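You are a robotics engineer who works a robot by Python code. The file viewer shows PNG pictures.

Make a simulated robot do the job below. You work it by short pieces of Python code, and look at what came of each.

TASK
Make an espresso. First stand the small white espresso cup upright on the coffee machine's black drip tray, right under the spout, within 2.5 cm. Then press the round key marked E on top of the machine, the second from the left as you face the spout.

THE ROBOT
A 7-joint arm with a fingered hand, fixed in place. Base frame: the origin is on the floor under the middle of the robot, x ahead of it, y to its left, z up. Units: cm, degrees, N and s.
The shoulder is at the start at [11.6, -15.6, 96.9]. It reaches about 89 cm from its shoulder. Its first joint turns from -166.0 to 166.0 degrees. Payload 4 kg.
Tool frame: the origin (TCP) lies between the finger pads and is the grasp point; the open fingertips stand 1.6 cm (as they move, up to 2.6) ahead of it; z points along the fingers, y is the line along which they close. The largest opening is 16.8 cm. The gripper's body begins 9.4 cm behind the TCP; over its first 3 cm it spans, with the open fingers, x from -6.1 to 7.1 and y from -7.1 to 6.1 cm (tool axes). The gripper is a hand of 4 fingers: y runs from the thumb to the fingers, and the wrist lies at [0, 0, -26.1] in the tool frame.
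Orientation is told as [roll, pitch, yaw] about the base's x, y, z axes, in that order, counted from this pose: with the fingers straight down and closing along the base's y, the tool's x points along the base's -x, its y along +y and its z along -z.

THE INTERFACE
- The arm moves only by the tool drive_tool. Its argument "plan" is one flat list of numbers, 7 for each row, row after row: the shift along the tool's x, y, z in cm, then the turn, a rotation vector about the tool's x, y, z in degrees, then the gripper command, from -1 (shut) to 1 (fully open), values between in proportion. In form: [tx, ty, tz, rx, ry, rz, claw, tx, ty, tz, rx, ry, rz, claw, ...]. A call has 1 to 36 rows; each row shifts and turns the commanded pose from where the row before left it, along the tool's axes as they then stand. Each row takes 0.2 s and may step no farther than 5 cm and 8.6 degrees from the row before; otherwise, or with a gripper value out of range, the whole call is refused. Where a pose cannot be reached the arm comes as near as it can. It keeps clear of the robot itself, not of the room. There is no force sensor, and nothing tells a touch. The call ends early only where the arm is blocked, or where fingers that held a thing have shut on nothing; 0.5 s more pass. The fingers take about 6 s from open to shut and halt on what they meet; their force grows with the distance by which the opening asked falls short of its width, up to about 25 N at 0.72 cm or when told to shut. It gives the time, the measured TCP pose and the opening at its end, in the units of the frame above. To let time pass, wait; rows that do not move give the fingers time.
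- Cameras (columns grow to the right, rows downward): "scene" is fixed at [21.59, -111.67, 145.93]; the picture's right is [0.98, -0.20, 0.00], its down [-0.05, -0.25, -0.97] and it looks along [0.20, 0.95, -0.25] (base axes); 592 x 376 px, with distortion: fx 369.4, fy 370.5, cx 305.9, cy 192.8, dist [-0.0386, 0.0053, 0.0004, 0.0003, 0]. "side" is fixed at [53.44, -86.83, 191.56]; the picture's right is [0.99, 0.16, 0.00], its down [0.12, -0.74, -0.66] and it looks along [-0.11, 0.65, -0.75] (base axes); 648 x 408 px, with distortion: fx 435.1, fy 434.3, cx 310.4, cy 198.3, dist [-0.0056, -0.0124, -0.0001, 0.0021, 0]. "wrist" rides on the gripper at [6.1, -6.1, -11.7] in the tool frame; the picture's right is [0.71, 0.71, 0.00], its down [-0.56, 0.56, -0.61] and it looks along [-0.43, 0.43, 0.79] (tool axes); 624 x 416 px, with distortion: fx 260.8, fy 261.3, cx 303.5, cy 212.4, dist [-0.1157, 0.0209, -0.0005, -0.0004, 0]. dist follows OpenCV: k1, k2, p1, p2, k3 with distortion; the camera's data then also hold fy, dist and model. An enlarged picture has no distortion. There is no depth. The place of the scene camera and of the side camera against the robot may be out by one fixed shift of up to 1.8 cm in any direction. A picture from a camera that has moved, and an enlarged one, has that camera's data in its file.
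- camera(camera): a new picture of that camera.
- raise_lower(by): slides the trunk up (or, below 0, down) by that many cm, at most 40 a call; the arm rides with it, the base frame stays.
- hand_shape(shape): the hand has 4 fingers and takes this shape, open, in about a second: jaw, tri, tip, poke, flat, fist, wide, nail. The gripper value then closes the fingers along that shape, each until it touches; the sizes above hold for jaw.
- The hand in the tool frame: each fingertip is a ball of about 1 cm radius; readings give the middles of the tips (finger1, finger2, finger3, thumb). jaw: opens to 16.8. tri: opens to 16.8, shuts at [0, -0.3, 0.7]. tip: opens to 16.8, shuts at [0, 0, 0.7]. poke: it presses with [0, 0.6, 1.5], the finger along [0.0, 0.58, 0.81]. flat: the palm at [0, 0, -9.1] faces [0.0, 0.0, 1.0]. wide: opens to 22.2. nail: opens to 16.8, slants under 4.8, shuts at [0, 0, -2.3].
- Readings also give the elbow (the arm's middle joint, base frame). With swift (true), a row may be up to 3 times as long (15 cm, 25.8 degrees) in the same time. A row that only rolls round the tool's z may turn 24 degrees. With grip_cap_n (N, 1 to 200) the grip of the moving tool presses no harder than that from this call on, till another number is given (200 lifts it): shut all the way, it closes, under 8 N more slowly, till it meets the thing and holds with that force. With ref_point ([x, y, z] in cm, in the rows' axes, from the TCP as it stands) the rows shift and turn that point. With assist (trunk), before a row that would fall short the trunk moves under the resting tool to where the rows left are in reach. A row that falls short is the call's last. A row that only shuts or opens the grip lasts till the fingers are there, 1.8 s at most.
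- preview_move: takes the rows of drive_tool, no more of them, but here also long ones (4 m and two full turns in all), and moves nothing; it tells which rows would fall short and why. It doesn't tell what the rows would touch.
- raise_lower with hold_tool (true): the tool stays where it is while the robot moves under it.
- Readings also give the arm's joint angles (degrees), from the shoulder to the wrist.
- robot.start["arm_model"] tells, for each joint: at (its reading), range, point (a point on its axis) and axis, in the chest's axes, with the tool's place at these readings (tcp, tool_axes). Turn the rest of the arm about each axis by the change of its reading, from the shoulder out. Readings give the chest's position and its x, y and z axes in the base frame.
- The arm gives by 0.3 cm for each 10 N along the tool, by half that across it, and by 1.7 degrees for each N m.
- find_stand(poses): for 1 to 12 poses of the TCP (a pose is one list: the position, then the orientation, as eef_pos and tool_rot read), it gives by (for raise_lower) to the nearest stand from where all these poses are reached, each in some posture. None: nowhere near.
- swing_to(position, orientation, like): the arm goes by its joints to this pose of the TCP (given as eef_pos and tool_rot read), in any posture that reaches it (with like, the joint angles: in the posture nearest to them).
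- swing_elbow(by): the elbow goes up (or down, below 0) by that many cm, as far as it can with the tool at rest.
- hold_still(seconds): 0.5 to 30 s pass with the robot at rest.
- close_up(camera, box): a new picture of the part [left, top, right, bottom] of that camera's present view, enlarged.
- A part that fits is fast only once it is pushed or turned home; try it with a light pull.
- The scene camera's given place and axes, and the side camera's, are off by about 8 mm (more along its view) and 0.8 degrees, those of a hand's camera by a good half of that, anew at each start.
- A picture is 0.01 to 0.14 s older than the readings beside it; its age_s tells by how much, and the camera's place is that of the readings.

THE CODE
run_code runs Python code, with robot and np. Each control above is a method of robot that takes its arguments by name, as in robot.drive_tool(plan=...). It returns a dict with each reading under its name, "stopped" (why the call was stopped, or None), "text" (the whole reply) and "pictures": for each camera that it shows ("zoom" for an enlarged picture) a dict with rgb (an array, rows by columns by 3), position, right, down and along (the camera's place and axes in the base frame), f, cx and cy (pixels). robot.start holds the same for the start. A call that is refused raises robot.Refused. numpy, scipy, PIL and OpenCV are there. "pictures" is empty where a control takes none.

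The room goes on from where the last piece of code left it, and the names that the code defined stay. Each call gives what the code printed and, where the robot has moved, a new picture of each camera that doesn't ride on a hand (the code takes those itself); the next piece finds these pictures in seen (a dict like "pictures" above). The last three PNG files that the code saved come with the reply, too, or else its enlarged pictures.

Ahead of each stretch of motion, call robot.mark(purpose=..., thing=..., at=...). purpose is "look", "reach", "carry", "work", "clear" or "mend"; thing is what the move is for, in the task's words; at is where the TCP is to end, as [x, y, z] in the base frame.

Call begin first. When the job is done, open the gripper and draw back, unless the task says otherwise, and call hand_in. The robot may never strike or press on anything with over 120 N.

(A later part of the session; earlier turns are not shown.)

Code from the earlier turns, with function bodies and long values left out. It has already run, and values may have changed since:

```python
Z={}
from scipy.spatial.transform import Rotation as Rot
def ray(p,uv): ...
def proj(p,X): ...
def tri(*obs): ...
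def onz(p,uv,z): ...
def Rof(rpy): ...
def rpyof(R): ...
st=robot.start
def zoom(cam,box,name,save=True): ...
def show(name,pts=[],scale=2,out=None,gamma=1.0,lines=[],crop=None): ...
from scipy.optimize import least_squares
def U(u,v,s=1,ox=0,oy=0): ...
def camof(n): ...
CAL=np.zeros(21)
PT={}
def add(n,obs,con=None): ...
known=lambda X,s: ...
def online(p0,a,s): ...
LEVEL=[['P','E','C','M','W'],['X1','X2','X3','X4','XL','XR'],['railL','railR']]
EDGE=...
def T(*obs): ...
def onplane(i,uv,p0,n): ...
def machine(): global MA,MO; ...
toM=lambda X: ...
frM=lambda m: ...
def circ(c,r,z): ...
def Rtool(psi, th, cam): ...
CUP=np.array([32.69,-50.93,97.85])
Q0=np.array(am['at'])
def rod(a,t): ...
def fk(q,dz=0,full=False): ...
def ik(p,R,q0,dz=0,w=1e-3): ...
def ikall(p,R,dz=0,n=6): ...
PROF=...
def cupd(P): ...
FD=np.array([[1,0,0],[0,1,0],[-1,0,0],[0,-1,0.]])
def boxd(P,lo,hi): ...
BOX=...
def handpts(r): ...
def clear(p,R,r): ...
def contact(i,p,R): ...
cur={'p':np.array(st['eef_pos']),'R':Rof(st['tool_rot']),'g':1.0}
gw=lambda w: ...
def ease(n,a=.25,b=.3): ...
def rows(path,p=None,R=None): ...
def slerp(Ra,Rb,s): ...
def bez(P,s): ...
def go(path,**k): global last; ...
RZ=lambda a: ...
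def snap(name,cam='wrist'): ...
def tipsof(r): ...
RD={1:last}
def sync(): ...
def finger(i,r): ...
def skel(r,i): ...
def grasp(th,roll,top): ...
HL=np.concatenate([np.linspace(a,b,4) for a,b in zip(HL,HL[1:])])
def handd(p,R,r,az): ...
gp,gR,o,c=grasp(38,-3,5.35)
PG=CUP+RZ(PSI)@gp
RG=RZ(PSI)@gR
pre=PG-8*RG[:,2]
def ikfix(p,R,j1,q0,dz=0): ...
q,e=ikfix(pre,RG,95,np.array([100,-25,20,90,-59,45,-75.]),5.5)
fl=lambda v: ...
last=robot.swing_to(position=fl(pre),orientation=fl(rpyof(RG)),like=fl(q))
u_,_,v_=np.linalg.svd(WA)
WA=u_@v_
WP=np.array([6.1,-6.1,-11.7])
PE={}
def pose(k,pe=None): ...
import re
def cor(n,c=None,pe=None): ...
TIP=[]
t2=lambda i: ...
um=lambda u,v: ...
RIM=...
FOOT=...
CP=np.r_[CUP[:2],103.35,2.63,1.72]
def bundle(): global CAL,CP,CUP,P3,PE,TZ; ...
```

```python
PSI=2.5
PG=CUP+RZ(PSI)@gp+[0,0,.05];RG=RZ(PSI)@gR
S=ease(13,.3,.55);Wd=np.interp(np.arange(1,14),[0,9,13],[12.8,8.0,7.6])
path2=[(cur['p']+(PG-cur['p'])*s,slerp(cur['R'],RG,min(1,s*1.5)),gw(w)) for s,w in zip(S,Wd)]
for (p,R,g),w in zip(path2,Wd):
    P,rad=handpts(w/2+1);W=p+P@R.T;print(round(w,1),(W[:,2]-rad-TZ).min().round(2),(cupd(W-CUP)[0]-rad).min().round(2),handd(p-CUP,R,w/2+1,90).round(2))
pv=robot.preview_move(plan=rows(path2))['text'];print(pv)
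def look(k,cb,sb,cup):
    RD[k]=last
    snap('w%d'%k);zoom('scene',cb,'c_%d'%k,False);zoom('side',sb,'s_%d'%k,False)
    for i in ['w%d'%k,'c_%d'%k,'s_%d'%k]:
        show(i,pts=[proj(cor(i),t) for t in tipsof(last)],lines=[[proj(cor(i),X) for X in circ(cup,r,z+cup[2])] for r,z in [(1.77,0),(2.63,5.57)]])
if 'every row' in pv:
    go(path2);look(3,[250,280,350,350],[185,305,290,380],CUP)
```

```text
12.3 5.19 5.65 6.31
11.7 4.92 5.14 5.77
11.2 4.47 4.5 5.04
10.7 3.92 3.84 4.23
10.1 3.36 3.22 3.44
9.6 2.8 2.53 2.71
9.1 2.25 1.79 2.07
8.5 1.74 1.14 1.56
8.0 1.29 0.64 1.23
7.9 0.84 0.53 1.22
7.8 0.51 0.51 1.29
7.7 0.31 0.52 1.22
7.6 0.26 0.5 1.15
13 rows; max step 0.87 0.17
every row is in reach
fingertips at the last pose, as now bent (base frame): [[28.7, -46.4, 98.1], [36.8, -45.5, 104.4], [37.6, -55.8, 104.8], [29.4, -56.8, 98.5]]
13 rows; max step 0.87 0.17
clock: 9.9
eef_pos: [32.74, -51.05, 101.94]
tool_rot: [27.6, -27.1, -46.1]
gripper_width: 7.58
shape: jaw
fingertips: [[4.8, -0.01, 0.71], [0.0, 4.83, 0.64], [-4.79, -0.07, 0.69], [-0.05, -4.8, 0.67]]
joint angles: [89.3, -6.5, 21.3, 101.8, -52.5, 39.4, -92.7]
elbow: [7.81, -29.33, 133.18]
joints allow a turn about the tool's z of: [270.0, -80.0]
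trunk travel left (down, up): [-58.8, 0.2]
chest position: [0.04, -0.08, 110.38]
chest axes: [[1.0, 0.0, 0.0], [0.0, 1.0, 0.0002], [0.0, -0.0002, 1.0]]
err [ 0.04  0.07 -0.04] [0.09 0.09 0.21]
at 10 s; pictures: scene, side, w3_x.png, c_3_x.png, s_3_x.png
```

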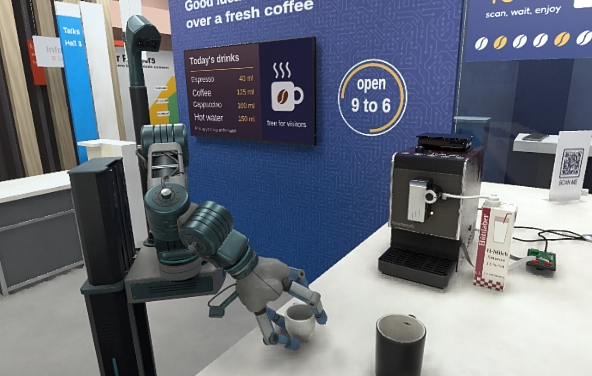

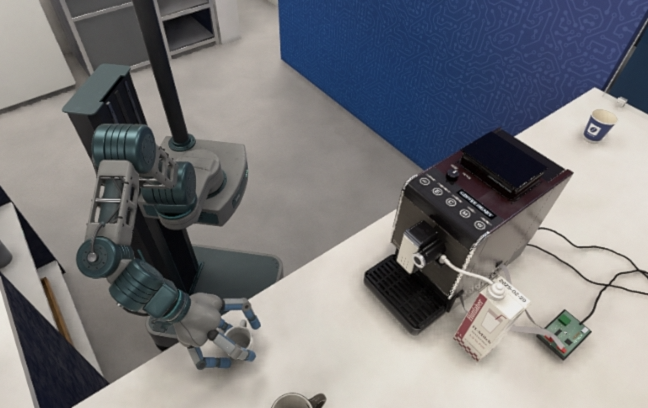

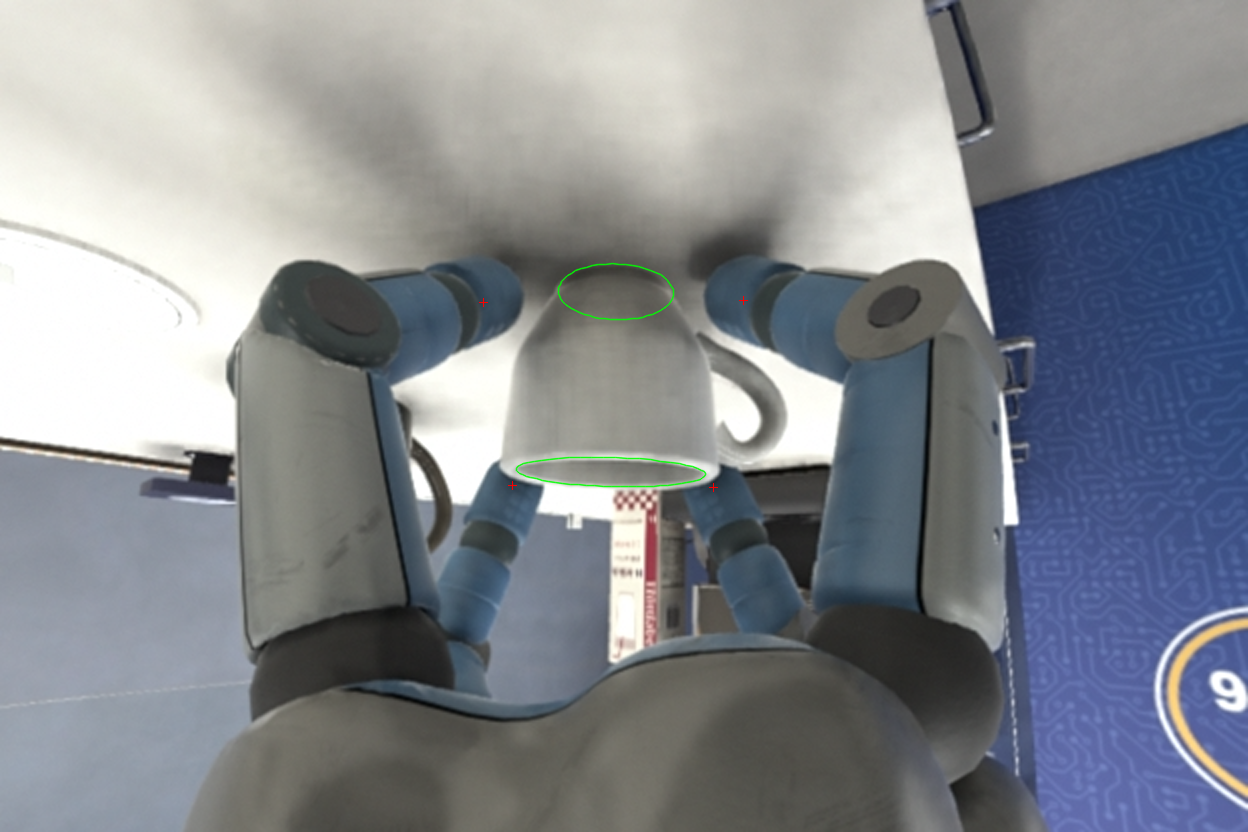

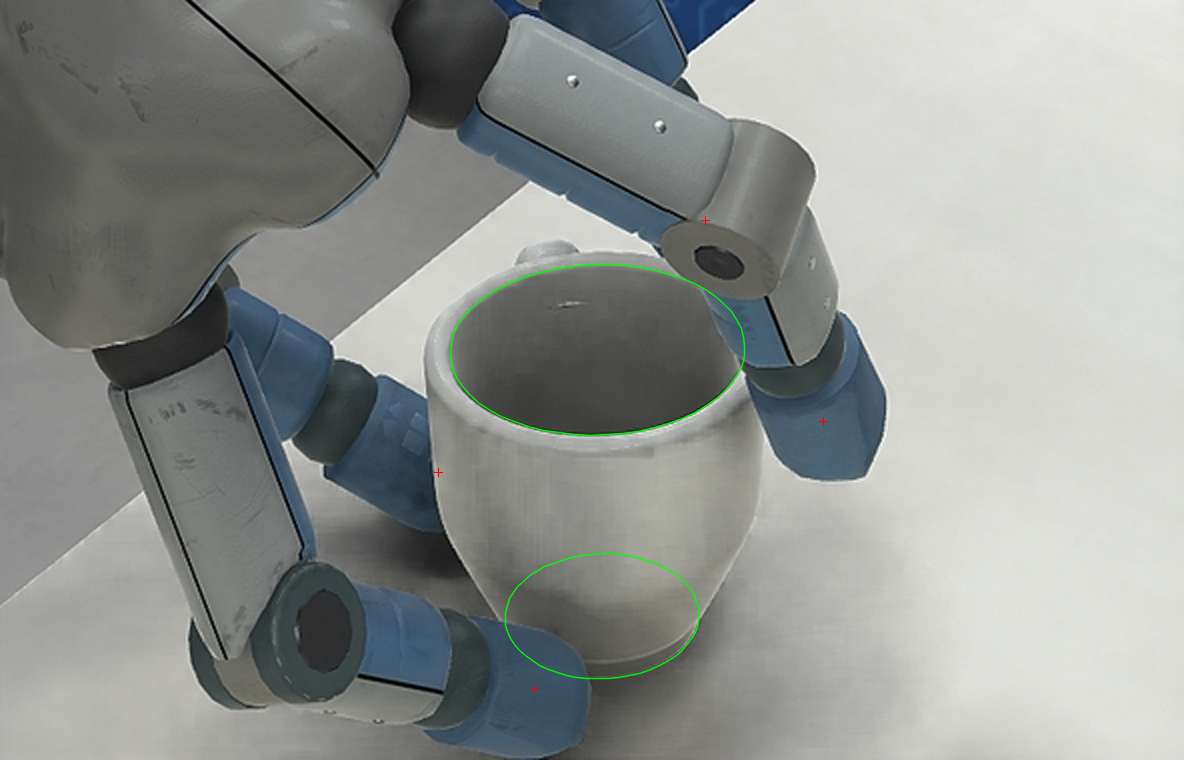

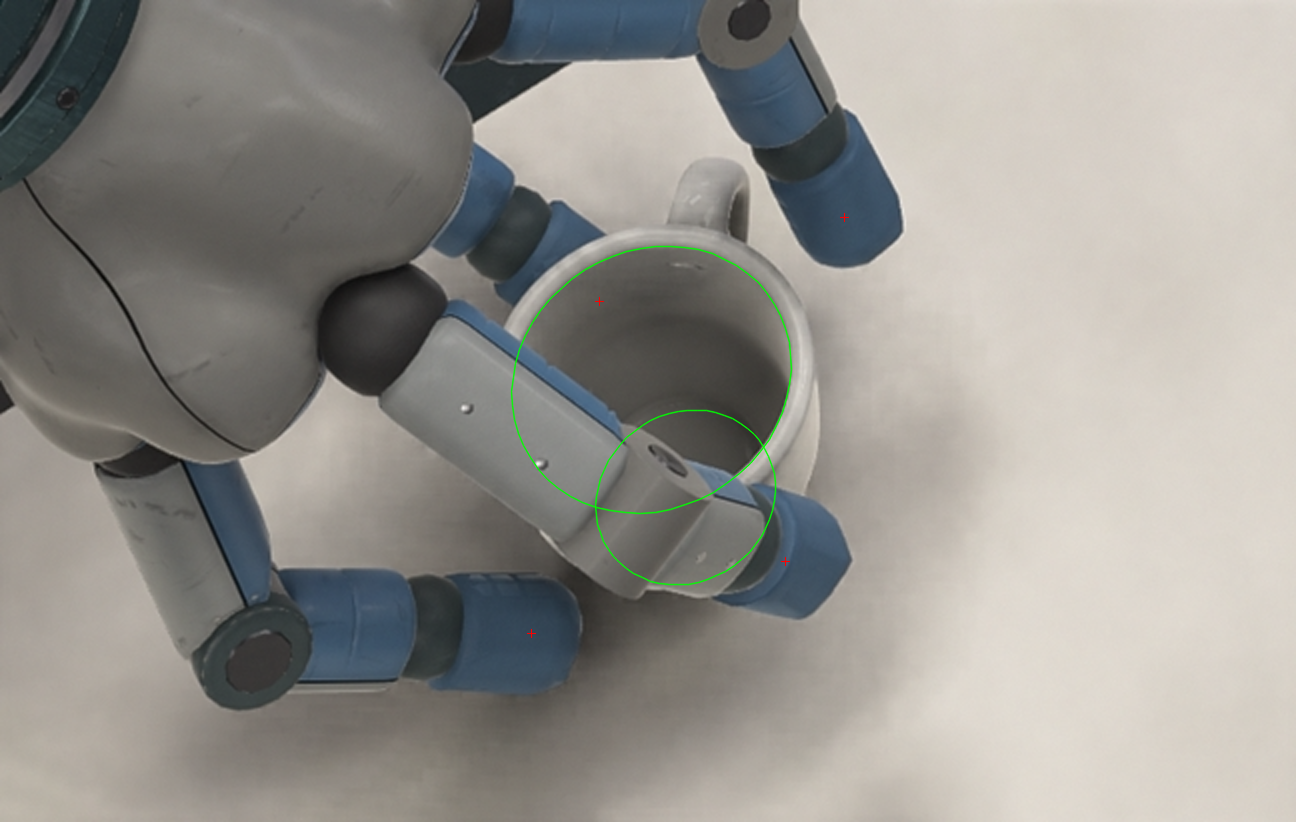

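```python
go([(PG,RG,gw(5.7))],grip_cap_n=12)
look(4,[250,280,350,350],[185,305,290,380],CUP)
```

```text
1 rows; max step 0.0 0.0
clock: 11.3
eef_pos: [32.77, -51.15, 101.92]
tool_rot: [27.6, -27.1, -46.1]
gripper_width: 6.01
shape: jaw
fingertips: [[3.75, -0.05, 0.53], [-0.01, 3.57, 0.63], [-3.63, 0.04, 0.57], [-0.03, -3.8, 0.56]]
joint angles: [89.2, -6.6, 21.2, 102.0, -52.3, 39.3, -92.7]
elbow: [7.76, -29.12, 133.4]
joints allow a turn about the tool's z of: [270.0, -80.0]
trunk travel left (down, up): [-58.8, 0.2]
chest position: [0.04, -0.08, 110.38]
chest axes: [[1.0, 0.0, 0.0], [0.0, 1.0, 0.0002], [0.0, -0.0002, 1.0]]
err [ 0.07 -0.03 -0.06] [0.09 0.09 0.21]
at 11 s; pictures: scene, side, w4_x.png, c_4_x.png, s_4_x.png
```

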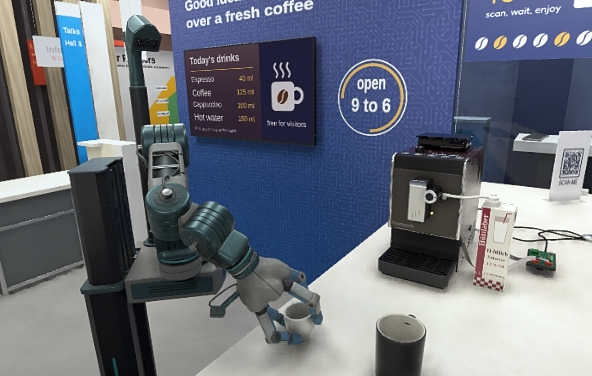

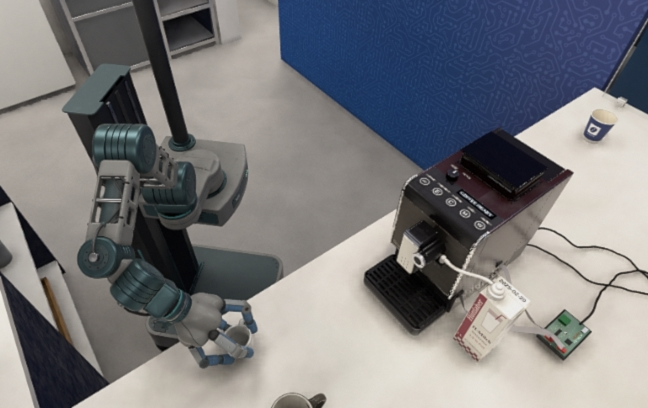

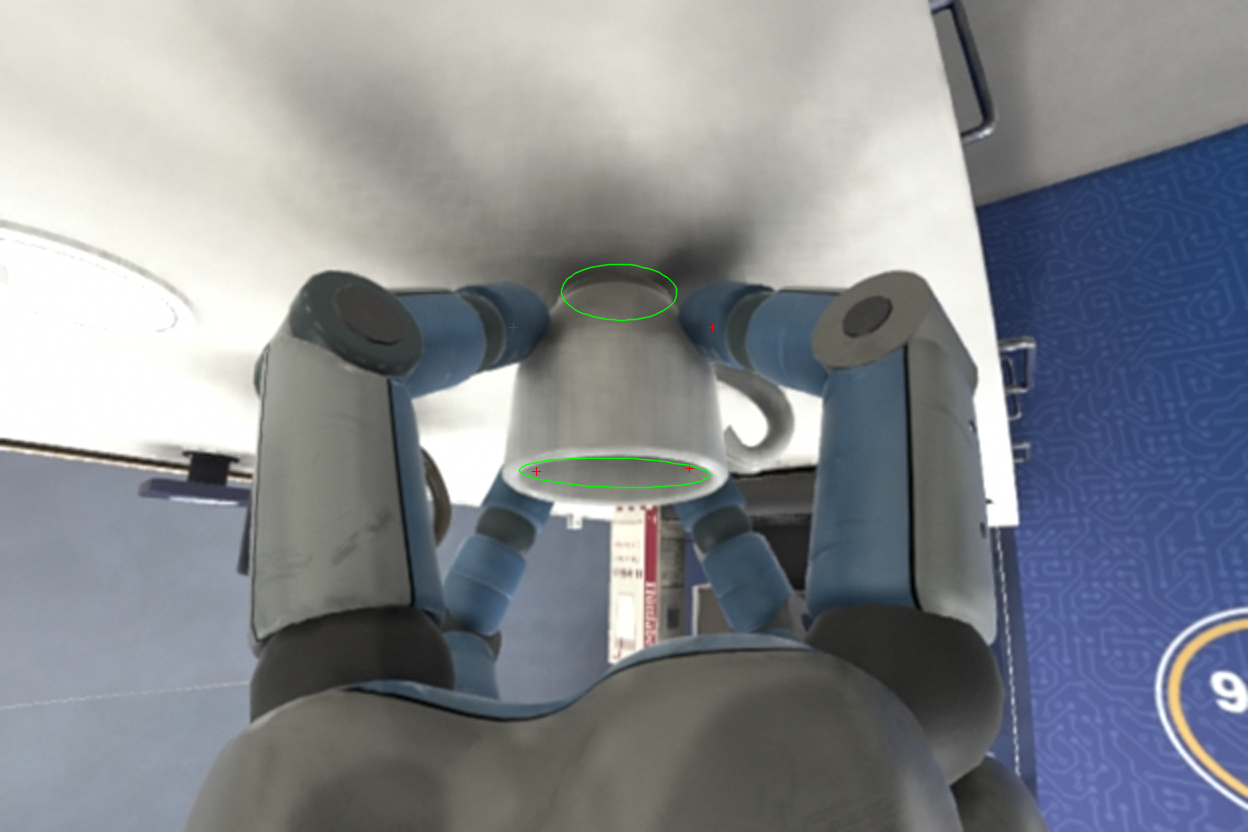

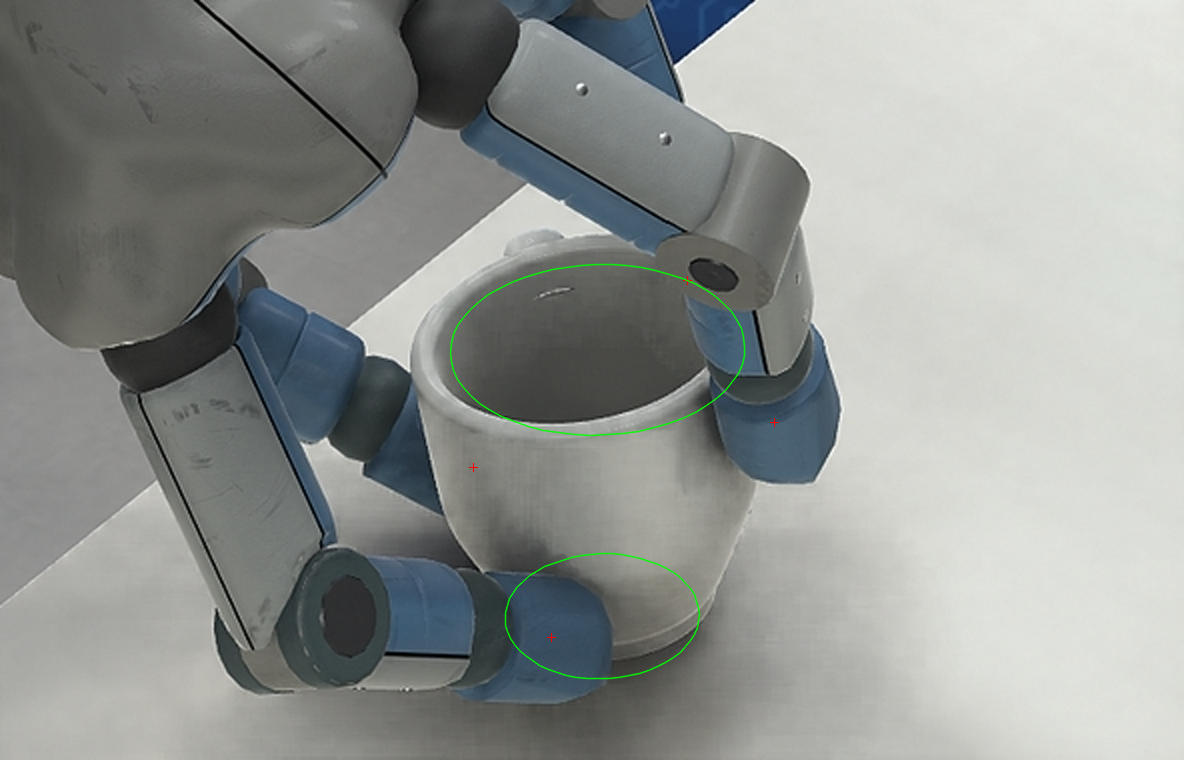

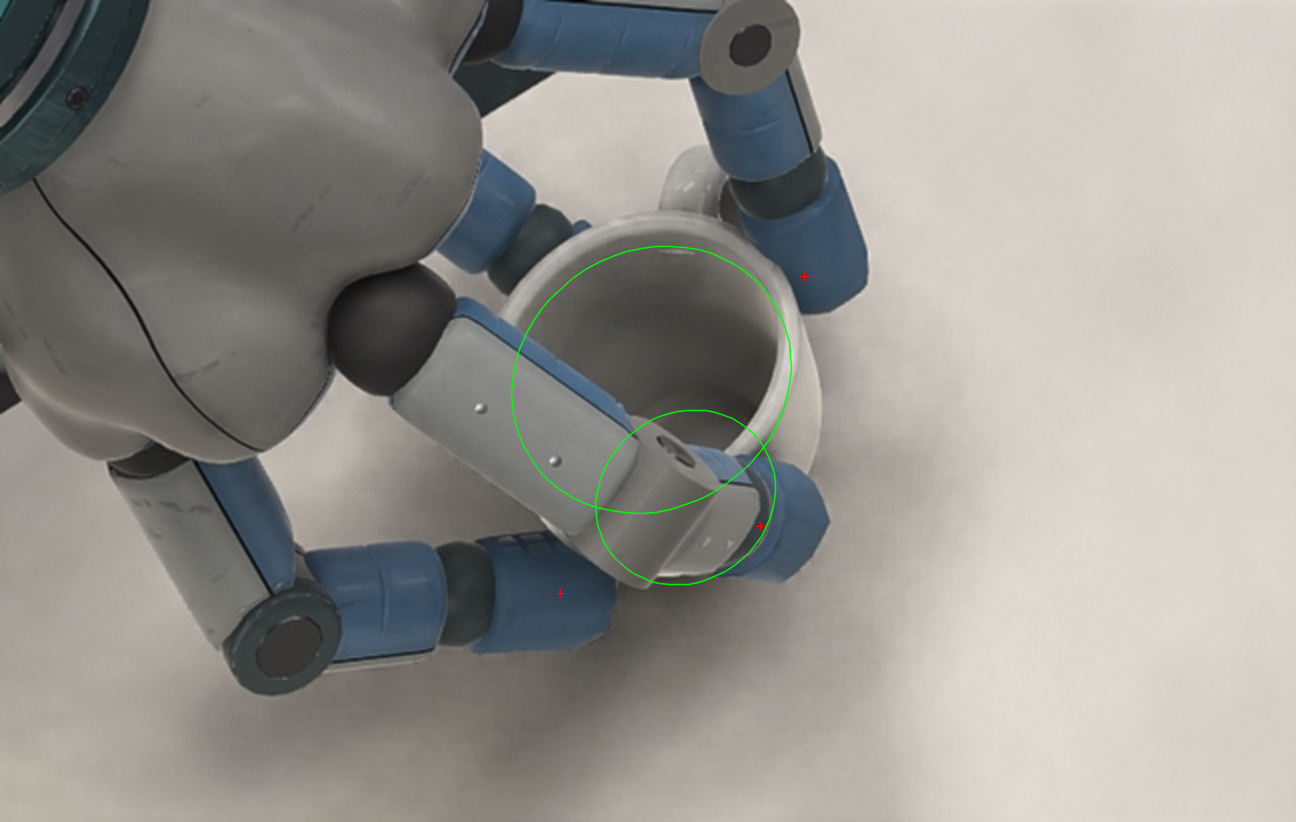

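```python
zoom('wrist',[230,125,410,260],'w4z',False);show('w4z',gamma=1.3)
show('c_4');show('s_4')
```

```text
at 11 s; pictures: w4z_x.png, c_4_x.png, s_4_x.png
```

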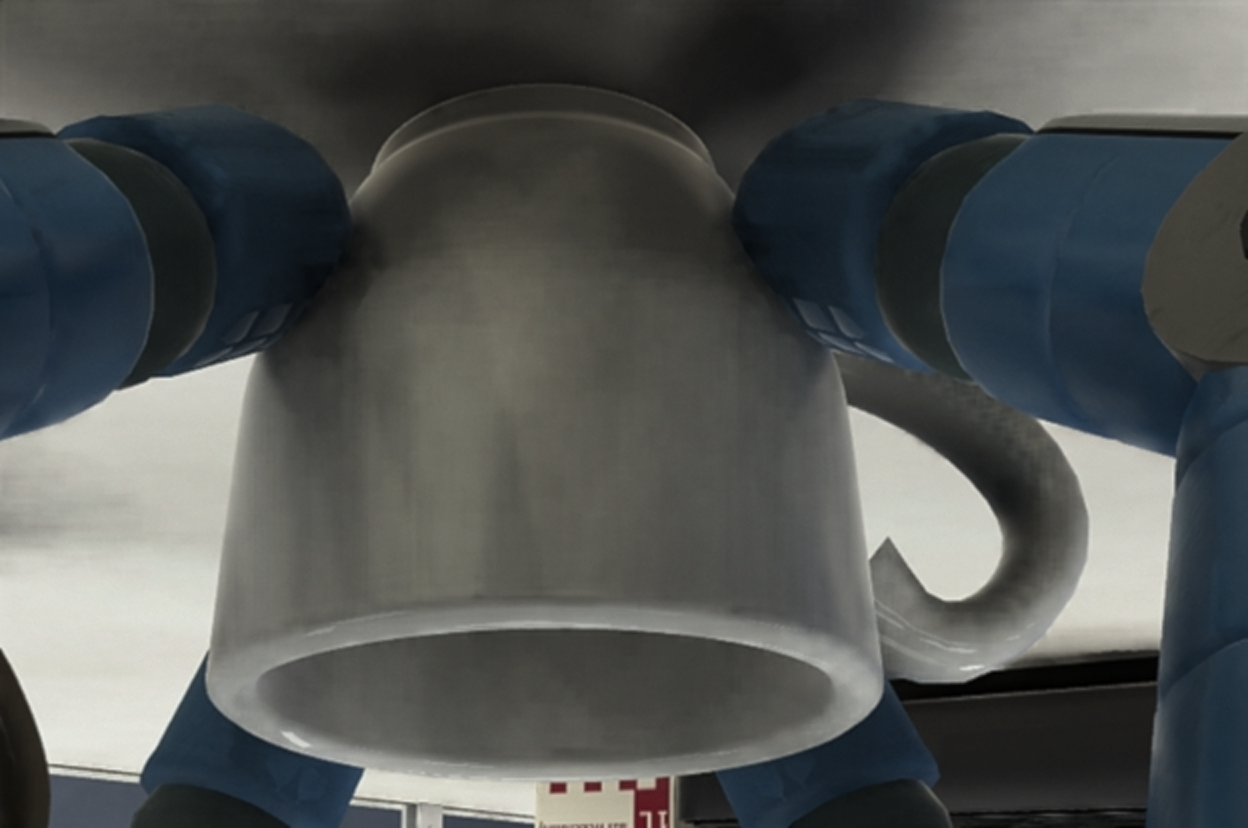

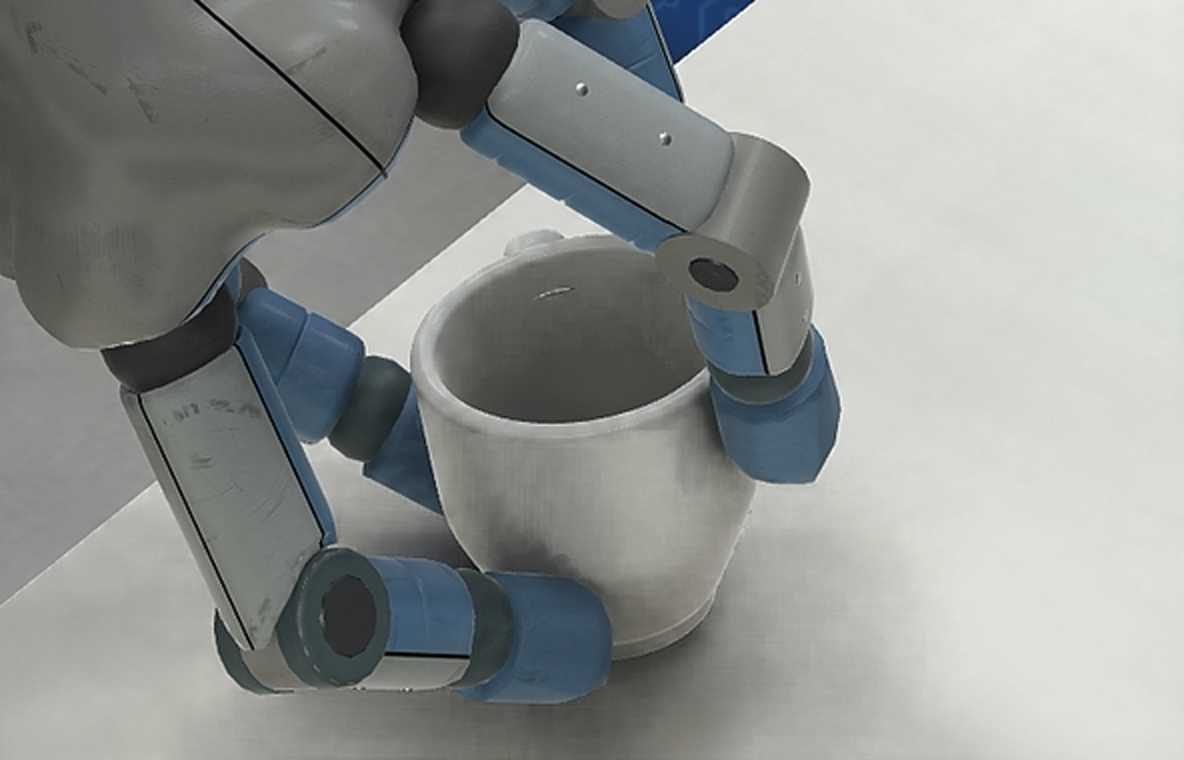

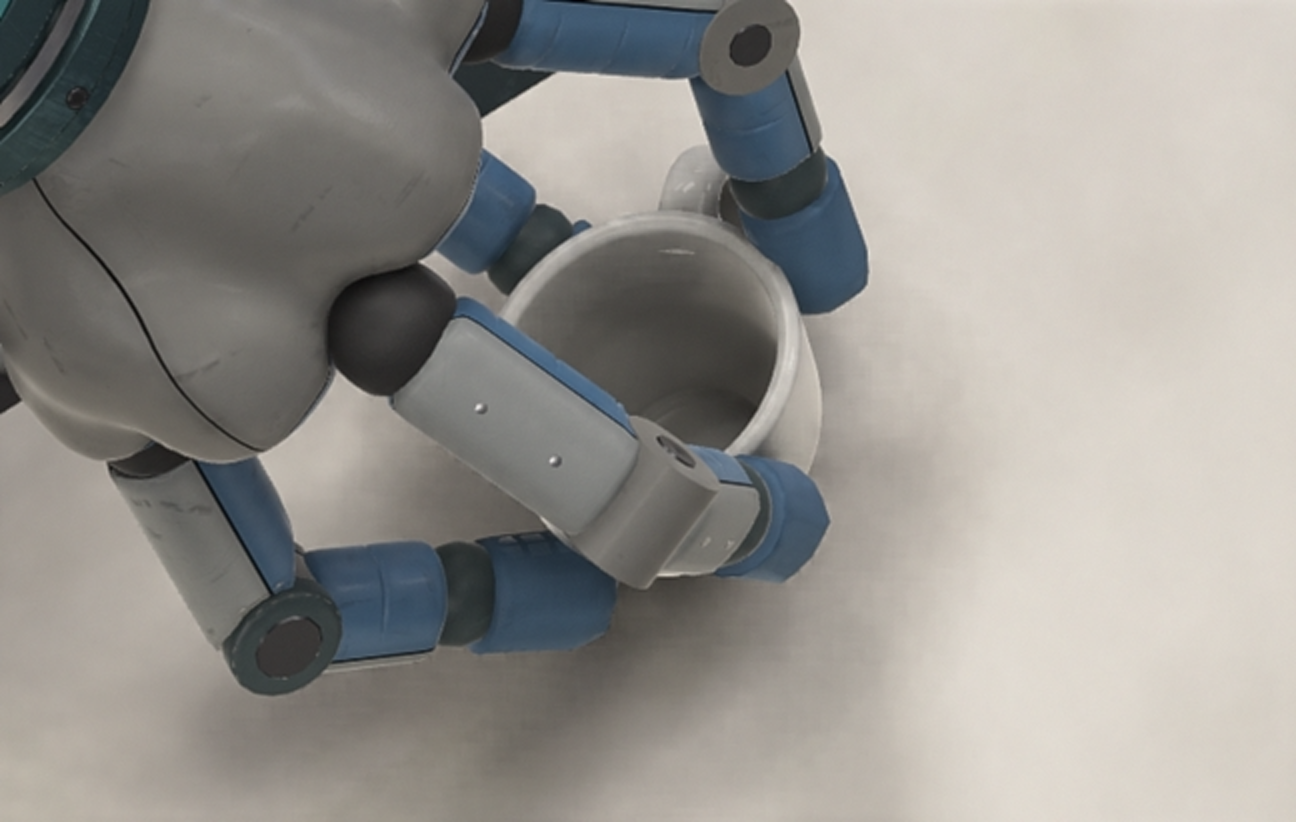

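```python
def ring(c,Rc,r,z,n=360):
    a=np.linspace(0,2*np.pi,n);return c+np.c_[r*np.cos(a),r*np.sin(a),a*0+z]@Rc.T
def projn(p,X):
    d=X-p['position'];z=d@p['along'];return np.c_[p['f']*(d@p['right'])/z+p['cx'],p['f']*(d@p['down'])/z+p['cy']]
def fitcup(rim,foot,c0):
    C={i:cor(i) for i in list(rim)+list(foot)}
    def f(v):
        Rc=Rot.from_rotvec([v[3],v[4],0],degrees=True).as_matrix();r=[]
        for D,rad,z in [(rim,2.63,5.57),(foot,1.77,0)]:
            for i,L in D.items():
                Q=projn(C[i],ring(v[:3],Rc,rad,z,120));A=Q[:-1];E=Q[1:]-A
                for uv in L:
                    u=np.array(U(*uv,2));t=np.clip(((u-A)*E).sum(1)/(E*E).sum(1),0,1);d=np.linalg.norm(u-A-t[:,None]*E,axis=1);k=d.argmin()
                    r.append(d[k]*np.sign(E[k,0]*(u-A[k])[1]-E[k,1]*(u-A[k])[0]))
        return np.array(r)
    s=least_squares(f,np.r_[c0,0,0],loss='soft_l1',f_scale=2);print('fit',s.x,'rms',s.fun.std().round(2))
    return s.x[:3],Rot.from_rotvec([s.x[3],s.x[4],0],degrees=True).as_matrix()
WR=[(255,690),(300,657),(420,635),(545,628),(680,634),(790,657),(835,693),(760,738),(545,762),(340,738)];WF=[(385,145),(450,99),(545,83),(640,99),(700,143)]
cc,Rc=fitcup({'w4z':WR,'c_4':[(434,350),(470,405),(560,423),(660,400),(470,288),(540,256),(610,249)],'s_4':[(520,320),(580,255),(670,229),(750,267),(777,340),(750,420)]},{'w4z':WF,'c_4':[(625,658),(670,645),(705,618)]},CUP)
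print(cc-CUP,'lowest',ring(cc,Rc,1.77,0)[:,2].min()-TZ)
e,R=pose(4);cT=R.T@(cc-e);RcT=R.T@Rc
BOX['noz']=([2.2,-1.55,10.5],[3.6,1.15,11.4]);BOX['spout']=([1.3,-1.75,11.35],[6.7,2.4,21.4])
CUPPTS=np.concatenate([ring(np.zeros(3),np.eye(3),r,z,36) for r,z in PROF[1:-1]]+[np.c_[HL[:,0]*0,HL[:,0]+.4,HL[:,1]]])
def cupclear(p,R):
    W=toM(p+(cT+CUPPTS@RcT.T)@R.T);return {k:round(float(boxd(W,*BOX[k]).min()),2) for k in ['panel','tray']}
def place(m,psi,th,roll=-3):
    R=Rtool(psi,th,180+roll);p=frM([m[0],m[1],0])-R@cT
    p[2]+=MO[2]+m[2]-(p+(cT+CUPPTS@RcT.T)@R.T)[:,2].min();return p,R
for th in [31,34,38]:
    for m in [[2.3,.3,0],[2.3,.5,0],[1.5,.4,.4],[0,.6,.8],[-1.5,.8,1]]:
        p,R=place(m,27,th);a=clear(p,R,3.65)
        print(th,m,'tilt',np.degrees(np.arccos((R@RcT)[2,2])).round(1),{k:a[k] for k in ['spout','noz','dial','panel','tray']},cupclear(p,R),ik(p,R,Q0,5.5)[0].round(0))
```

```text
fit [ 33.02 -51.13  98.27  -0.79  -6.03] rms 1.88
[ 0.32 -0.03  0.29] lowest 0.10376296571710952
31 [2.3, 0.3, 0] tilt 1.5 {'spout': -0.04, 'noz': 0.77, 'dial': 0.8, 'panel': -0.12, 'tray': 0.71} {'panel': 1.47, 'tray': 0.0} [ 50.  -5.  47.  45. -69.  58. -52.]
31 [2.3, 0.5, 0] tilt 1.5 {'spout': -0.15, 'noz': 0.6, 'dial': 0.8, 'panel': -0.12, 'tray': 0.71} {'panel': 1.47, 'tray': 0.0} [ 53.  -8.  46.  48. -66.  58. -54.]
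31 [1.5, 0.4, 0.4] tilt 1.5 {'spout': 0.41, 'noz': 1.14, 'dial': 1.22, 'panel': 0.68, 'tray': 1.11} {'panel': 2.02, 'tray': 0.4} [ 48.  -1.  48.  42. -74.  59. -48.]
31 [0, 0.6, 0.8] tilt 1.5 {'spout': 0.98, 'noz': 1.63, 'dial': 2.48, 'panel': 2.18, 'tray': 1.51} {'panel': 3.41, 'tray': 0.8} [ 49.  -0.  48.  42. -76.  59. -48.]
31 [-1.5, 0.8, 1] tilt 1.5 {'spout': 1.28, 'noz': 2.23, 'dial': 3.57, 'panel': 3.68, 'tray': 2.04} {'panel': 4.9, 'tray': 1.0} [ 51.  -0.  47.  42. -78.  59. -48.]
34 [2.3, 0.3, 0] tilt 2.4 {'spout': 0.21, 'noz': 0.91, 'dial': 1.44, 'panel': 0.31, 'tray': 0.64} {'panel': 1.62, 'tray': 0.0} [ 58. -14.  44.  52. -63.  54. -57.]
34 [2.3, 0.5, 0] tilt 2.4 {'spout': 0.06, 'noz': 0.75, 'dial': 1.45, 'panel': 0.31, 'tray': 0.64} {'panel': 1.62, 'tray': 0.0} [ 59. -15.  44.  53. -62.  53. -58.]
34 [1.5, 0.4, 0.4] tilt 2.4 {'spout': 0.61, 'noz': 1.31, 'dial': 1.92, 'panel': 1.09, 'tray': 1.04} {'panel': 2.23, 'tray': 0.4} [ 57. -12.  44.  51. -66.  54. -56.]
34 [0, 0.6, 0.8] tilt 2.4 {'spout': 1.19, 'noz': 1.69, 'dial': 3.08, 'panel': 2.55, 'tray': 1.44} {'panel': 3.67, 'tray': 0.8} [ 58. -11.  44.  50. -69.  55. -55.]
34 [-1.5, 0.8, 1] tilt 2.4 {'spout': 1.46, 'noz': 2.42, 'dial': 3.98, 'panel': 4.03, 'tray': 2.01} {'panel': 5.17, 'tray': 1.04} [ 58.  -9.  44.  49. -71.  55. -54.]
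38 [2.3, 0.3, 0] tilt 6.2 {'spout': 0.47, 'noz': 1.15, 'dial': 2.33, 'panel': 0.71, 'tray': 0.62} {'panel': 1.85, 'tray': 0.0} [ 63. -19.  43.  57. -61.  48. -61.]
38 [2.3, 0.5, 0] tilt 6.2 {'spout': 0.3, 'noz': 0.99, 'dial': 2.35, 'panel': 0.71, 'tray': 0.62} {'panel': 1.85, 'tray': 0.0} [ 64. -20.  42.  58. -60.  48. -62.]
38 [1.5, 0.4, 0.4] tilt 6.2 {'spout': 0.85, 'noz': 1.35, 'dial': 2.86, 'panel': 1.44, 'tray': 1.02} {'panel': 2.56, 'tray': 0.4} [ 63. -18.  43.  56. -63.  49. -60.]
38 [0, 0.6, 0.8] tilt 6.2 {'spout': 1.45, 'noz': 1.9, 'dial': 3.59, 'panel': 2.86, 'tray': 1.42} {'panel': 4.05, 'tray': 0.82} [ 64. -17.  43.  55. -65.  49. -60.]
38 [-1.5, 0.8, 1] tilt 6.2 {'spout': 1.63, 'noz': 2.73, 'dial': 4.4, 'panel': 4.31, 'tray': 2.05} {'panel': 5.55, 'tray': 1.14} [ 65. -16.  42.  55. -67.  50. -59.]
at 11 s; pictures: none, as the robot has not moved
```

```python
p1,R1=place([-3.5,.9,1.3],26,36)
p0,Ra=cur['p'],cur['R']
S=ease(20,.3,.35)
path3=[(bez([p0,p0+[0.5,0.3,9],p1+[-12,-8,2],p1],s),slerp(Ra,R1,s),cur['g']) for s in S]
q=np.array(last['joint angles'])
for p,R,g in path3:
    q,e=ik(p,R,q,5.5);print(p,q.round(0),round(e,2),cupclear(p,R))
pv=robot.preview_move(plan=rows(path3+[place([2.2,.2,0],27,36)+(cur['g'],)]))['text'];print(pv)
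if 'every row' in pv:
    robot.mark(purpose='carry',thing='small white espresso cup',at=fl(place([2.2,.2,0],27,36)[0]))
    go(path3);RD[5]=last
    e,R=pose(5)
    snap('w5');zoom('wrist',[230,125,410,260],'w5z',False);zoom('side',[335,245,455,340],'s_5',False);zoom('scene',[350,195,470,290],'c_5',False)
    for i in ['w5','w5z','s_5']:
        show(i,gamma=.7,pts=[proj(cor(i),P3[n]) for n in ['X1','X2','X3','X4','XL','XR','railL','railR','B','nozL','nozM','nozR','l2b']],lines=[[proj(cor(i),X) for X in ring(e+R@cT,R@RcT,r,z,60)] for r,z in [(1.77,0),(2.63,5.57)]])
```

```text
[ 32.71 -51.11 102.21] [ 89.  -7.  21. 102. -53.  40. -92.] 0.0 {'panel': 36.63, 'tray': 28.52}
[ 32.8  -51.07 102.85] [ 89.  -6.  21. 100. -54.  41. -91.] 0.0 {'panel': 36.48, 'tray': 28.47}
[ 33.04 -50.98 103.8 ] [ 89.  -6.  21.  98. -56.  42. -89.] 0.0 {'panel': 36.17, 'tray': 28.32}
[ 33.55 -50.8  104.89] [ 89.  -6.  21.  95. -58.  44. -87.] 0.0 {'panel': 35.61, 'tray': 27.96}
[ 34.4  -50.5  105.97] [ 88.  -6.  22.  92. -61.  46. -84.] 0.0 {'panel': 34.74, 'tray': 27.24}
[ 35.6  -50.07 106.92] [ 87.  -7.  22.  89. -63.  47. -81.] 0.0 {'panel': 33.57, 'tray': 26.21}
[ 37.07 -49.53 107.67] [ 85.  -7.  23.  86. -65.  48. -78.] 0.0 {'panel': 32.13, 'tray': 24.92}
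[ 38.77 -48.89 108.23] [ 84.  -7.  24.  83. -67.  49. -75.] 0.0 {'panel': 30.47, 'tray': 23.41}
[ 40.68 -48.15 108.62] [ 82.  -8.  25.  81. -68.  49. -73.] 0.0 {'panel': 28.6, 'tray': 21.67}
[ 42.76 -47.3  108.86] [ 80.  -8.  26.  78. -68.  50. -71.] 0.0 {'panel': 26.53, 'tray': 19.73}
[ 44.98 -46.36 108.96] [ 78.  -9.  28.  76. -68.  50. -69.] 0.0 {'panel': 24.29, 'tray': 17.61}
[ 47.31 -45.32 108.94] [ 76. -10.  29.  73. -68.  50. -68.] 0.0 {'panel': 21.91, 'tray': 15.36}
[ 49.73 -44.19 108.81] [ 73. -10.  31.  71. -68.  50. -66.] 0.0 {'panel': 19.41, 'tray': 12.99}
[ 52.17 -42.97 108.6 ] [ 71. -10.  33.  68. -68.  51. -65.] 0.0 {'panel': 16.83, 'tray': 10.5}
[ 54.51 -41.73 108.33] [ 69. -11.  35.  65. -68.  51. -64.] 0.0 {'panel': 14.31, 'tray': 8.06}
[ 56.6  -40.56 108.05] [ 66. -11.  37.  62. -68.  51. -62.] 0.0 {'panel': 12.0, 'tray': 5.8}
[ 58.33 -39.52 107.79] [ 64. -10.  39.  59. -68.  52. -61.] 0.0 {'panel': 10.06, 'tray': 3.93}
[ 59.61 -38.72 107.59] [ 63. -10.  40.  57. -69.  52. -59.] 0.0 {'panel': 8.58, 'tray': 2.6}
[ 60.4  -38.21 107.46] [ 61. -10.  41.  55. -69.  52. -59.] 0.0 {'panel': 7.67, 'tray': 1.89}
[ 60.66 -38.04 107.42] [ 61.  -9.  42.  55. -69.  52. -58.] 0.0 {'panel': 7.36, 'tray': 1.69}
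21 rows; max step 5.89 1.54
every row is in reach
fingertips at the last pose, as now bent (base frame): [[62.3, -33.1, 104.0], [66.0, -31.0, 107.0], [68.5, -35.5, 107.2], [65.0, -37.8, 104.1]]
20 rows; max step 2.74 1.54
clock: 15.8
eef_pos: [60.72, -38.03, 107.17]
tool_rot: [25.8, -26.0, -22.1]
gripper_width: 5.93
shape: jaw
fingertips: [[3.75, -0.05, 0.53], [0.05, 3.76, 0.55], [-3.61, -0.03, 0.63], [-0.03, -3.8, 0.56]]
joint angles: [60.8, -9.4, 40.1, 57.6, -67.0, 51.7, -60.6]
elbow: [26.26, -30.09, 128.09]
joints allow a turn about the tool's z of: [230.0, -130.0]
trunk travel left (down, up): [-58.8, 0.2]
chest position: [0.05, -0.07, 110.38]
chest axes: [[1.0, 0.0, 0.0], [0.0, 1.0, 0.0001], [0.0, -0.0001, 1.0]]
err [ 0.06  0.01 -0.25] [-0.14 -0.05 -0.1 ]
at 16 s; pictures: scene, side, w5_x.png, w5z_x.png, s_5_x.png
```

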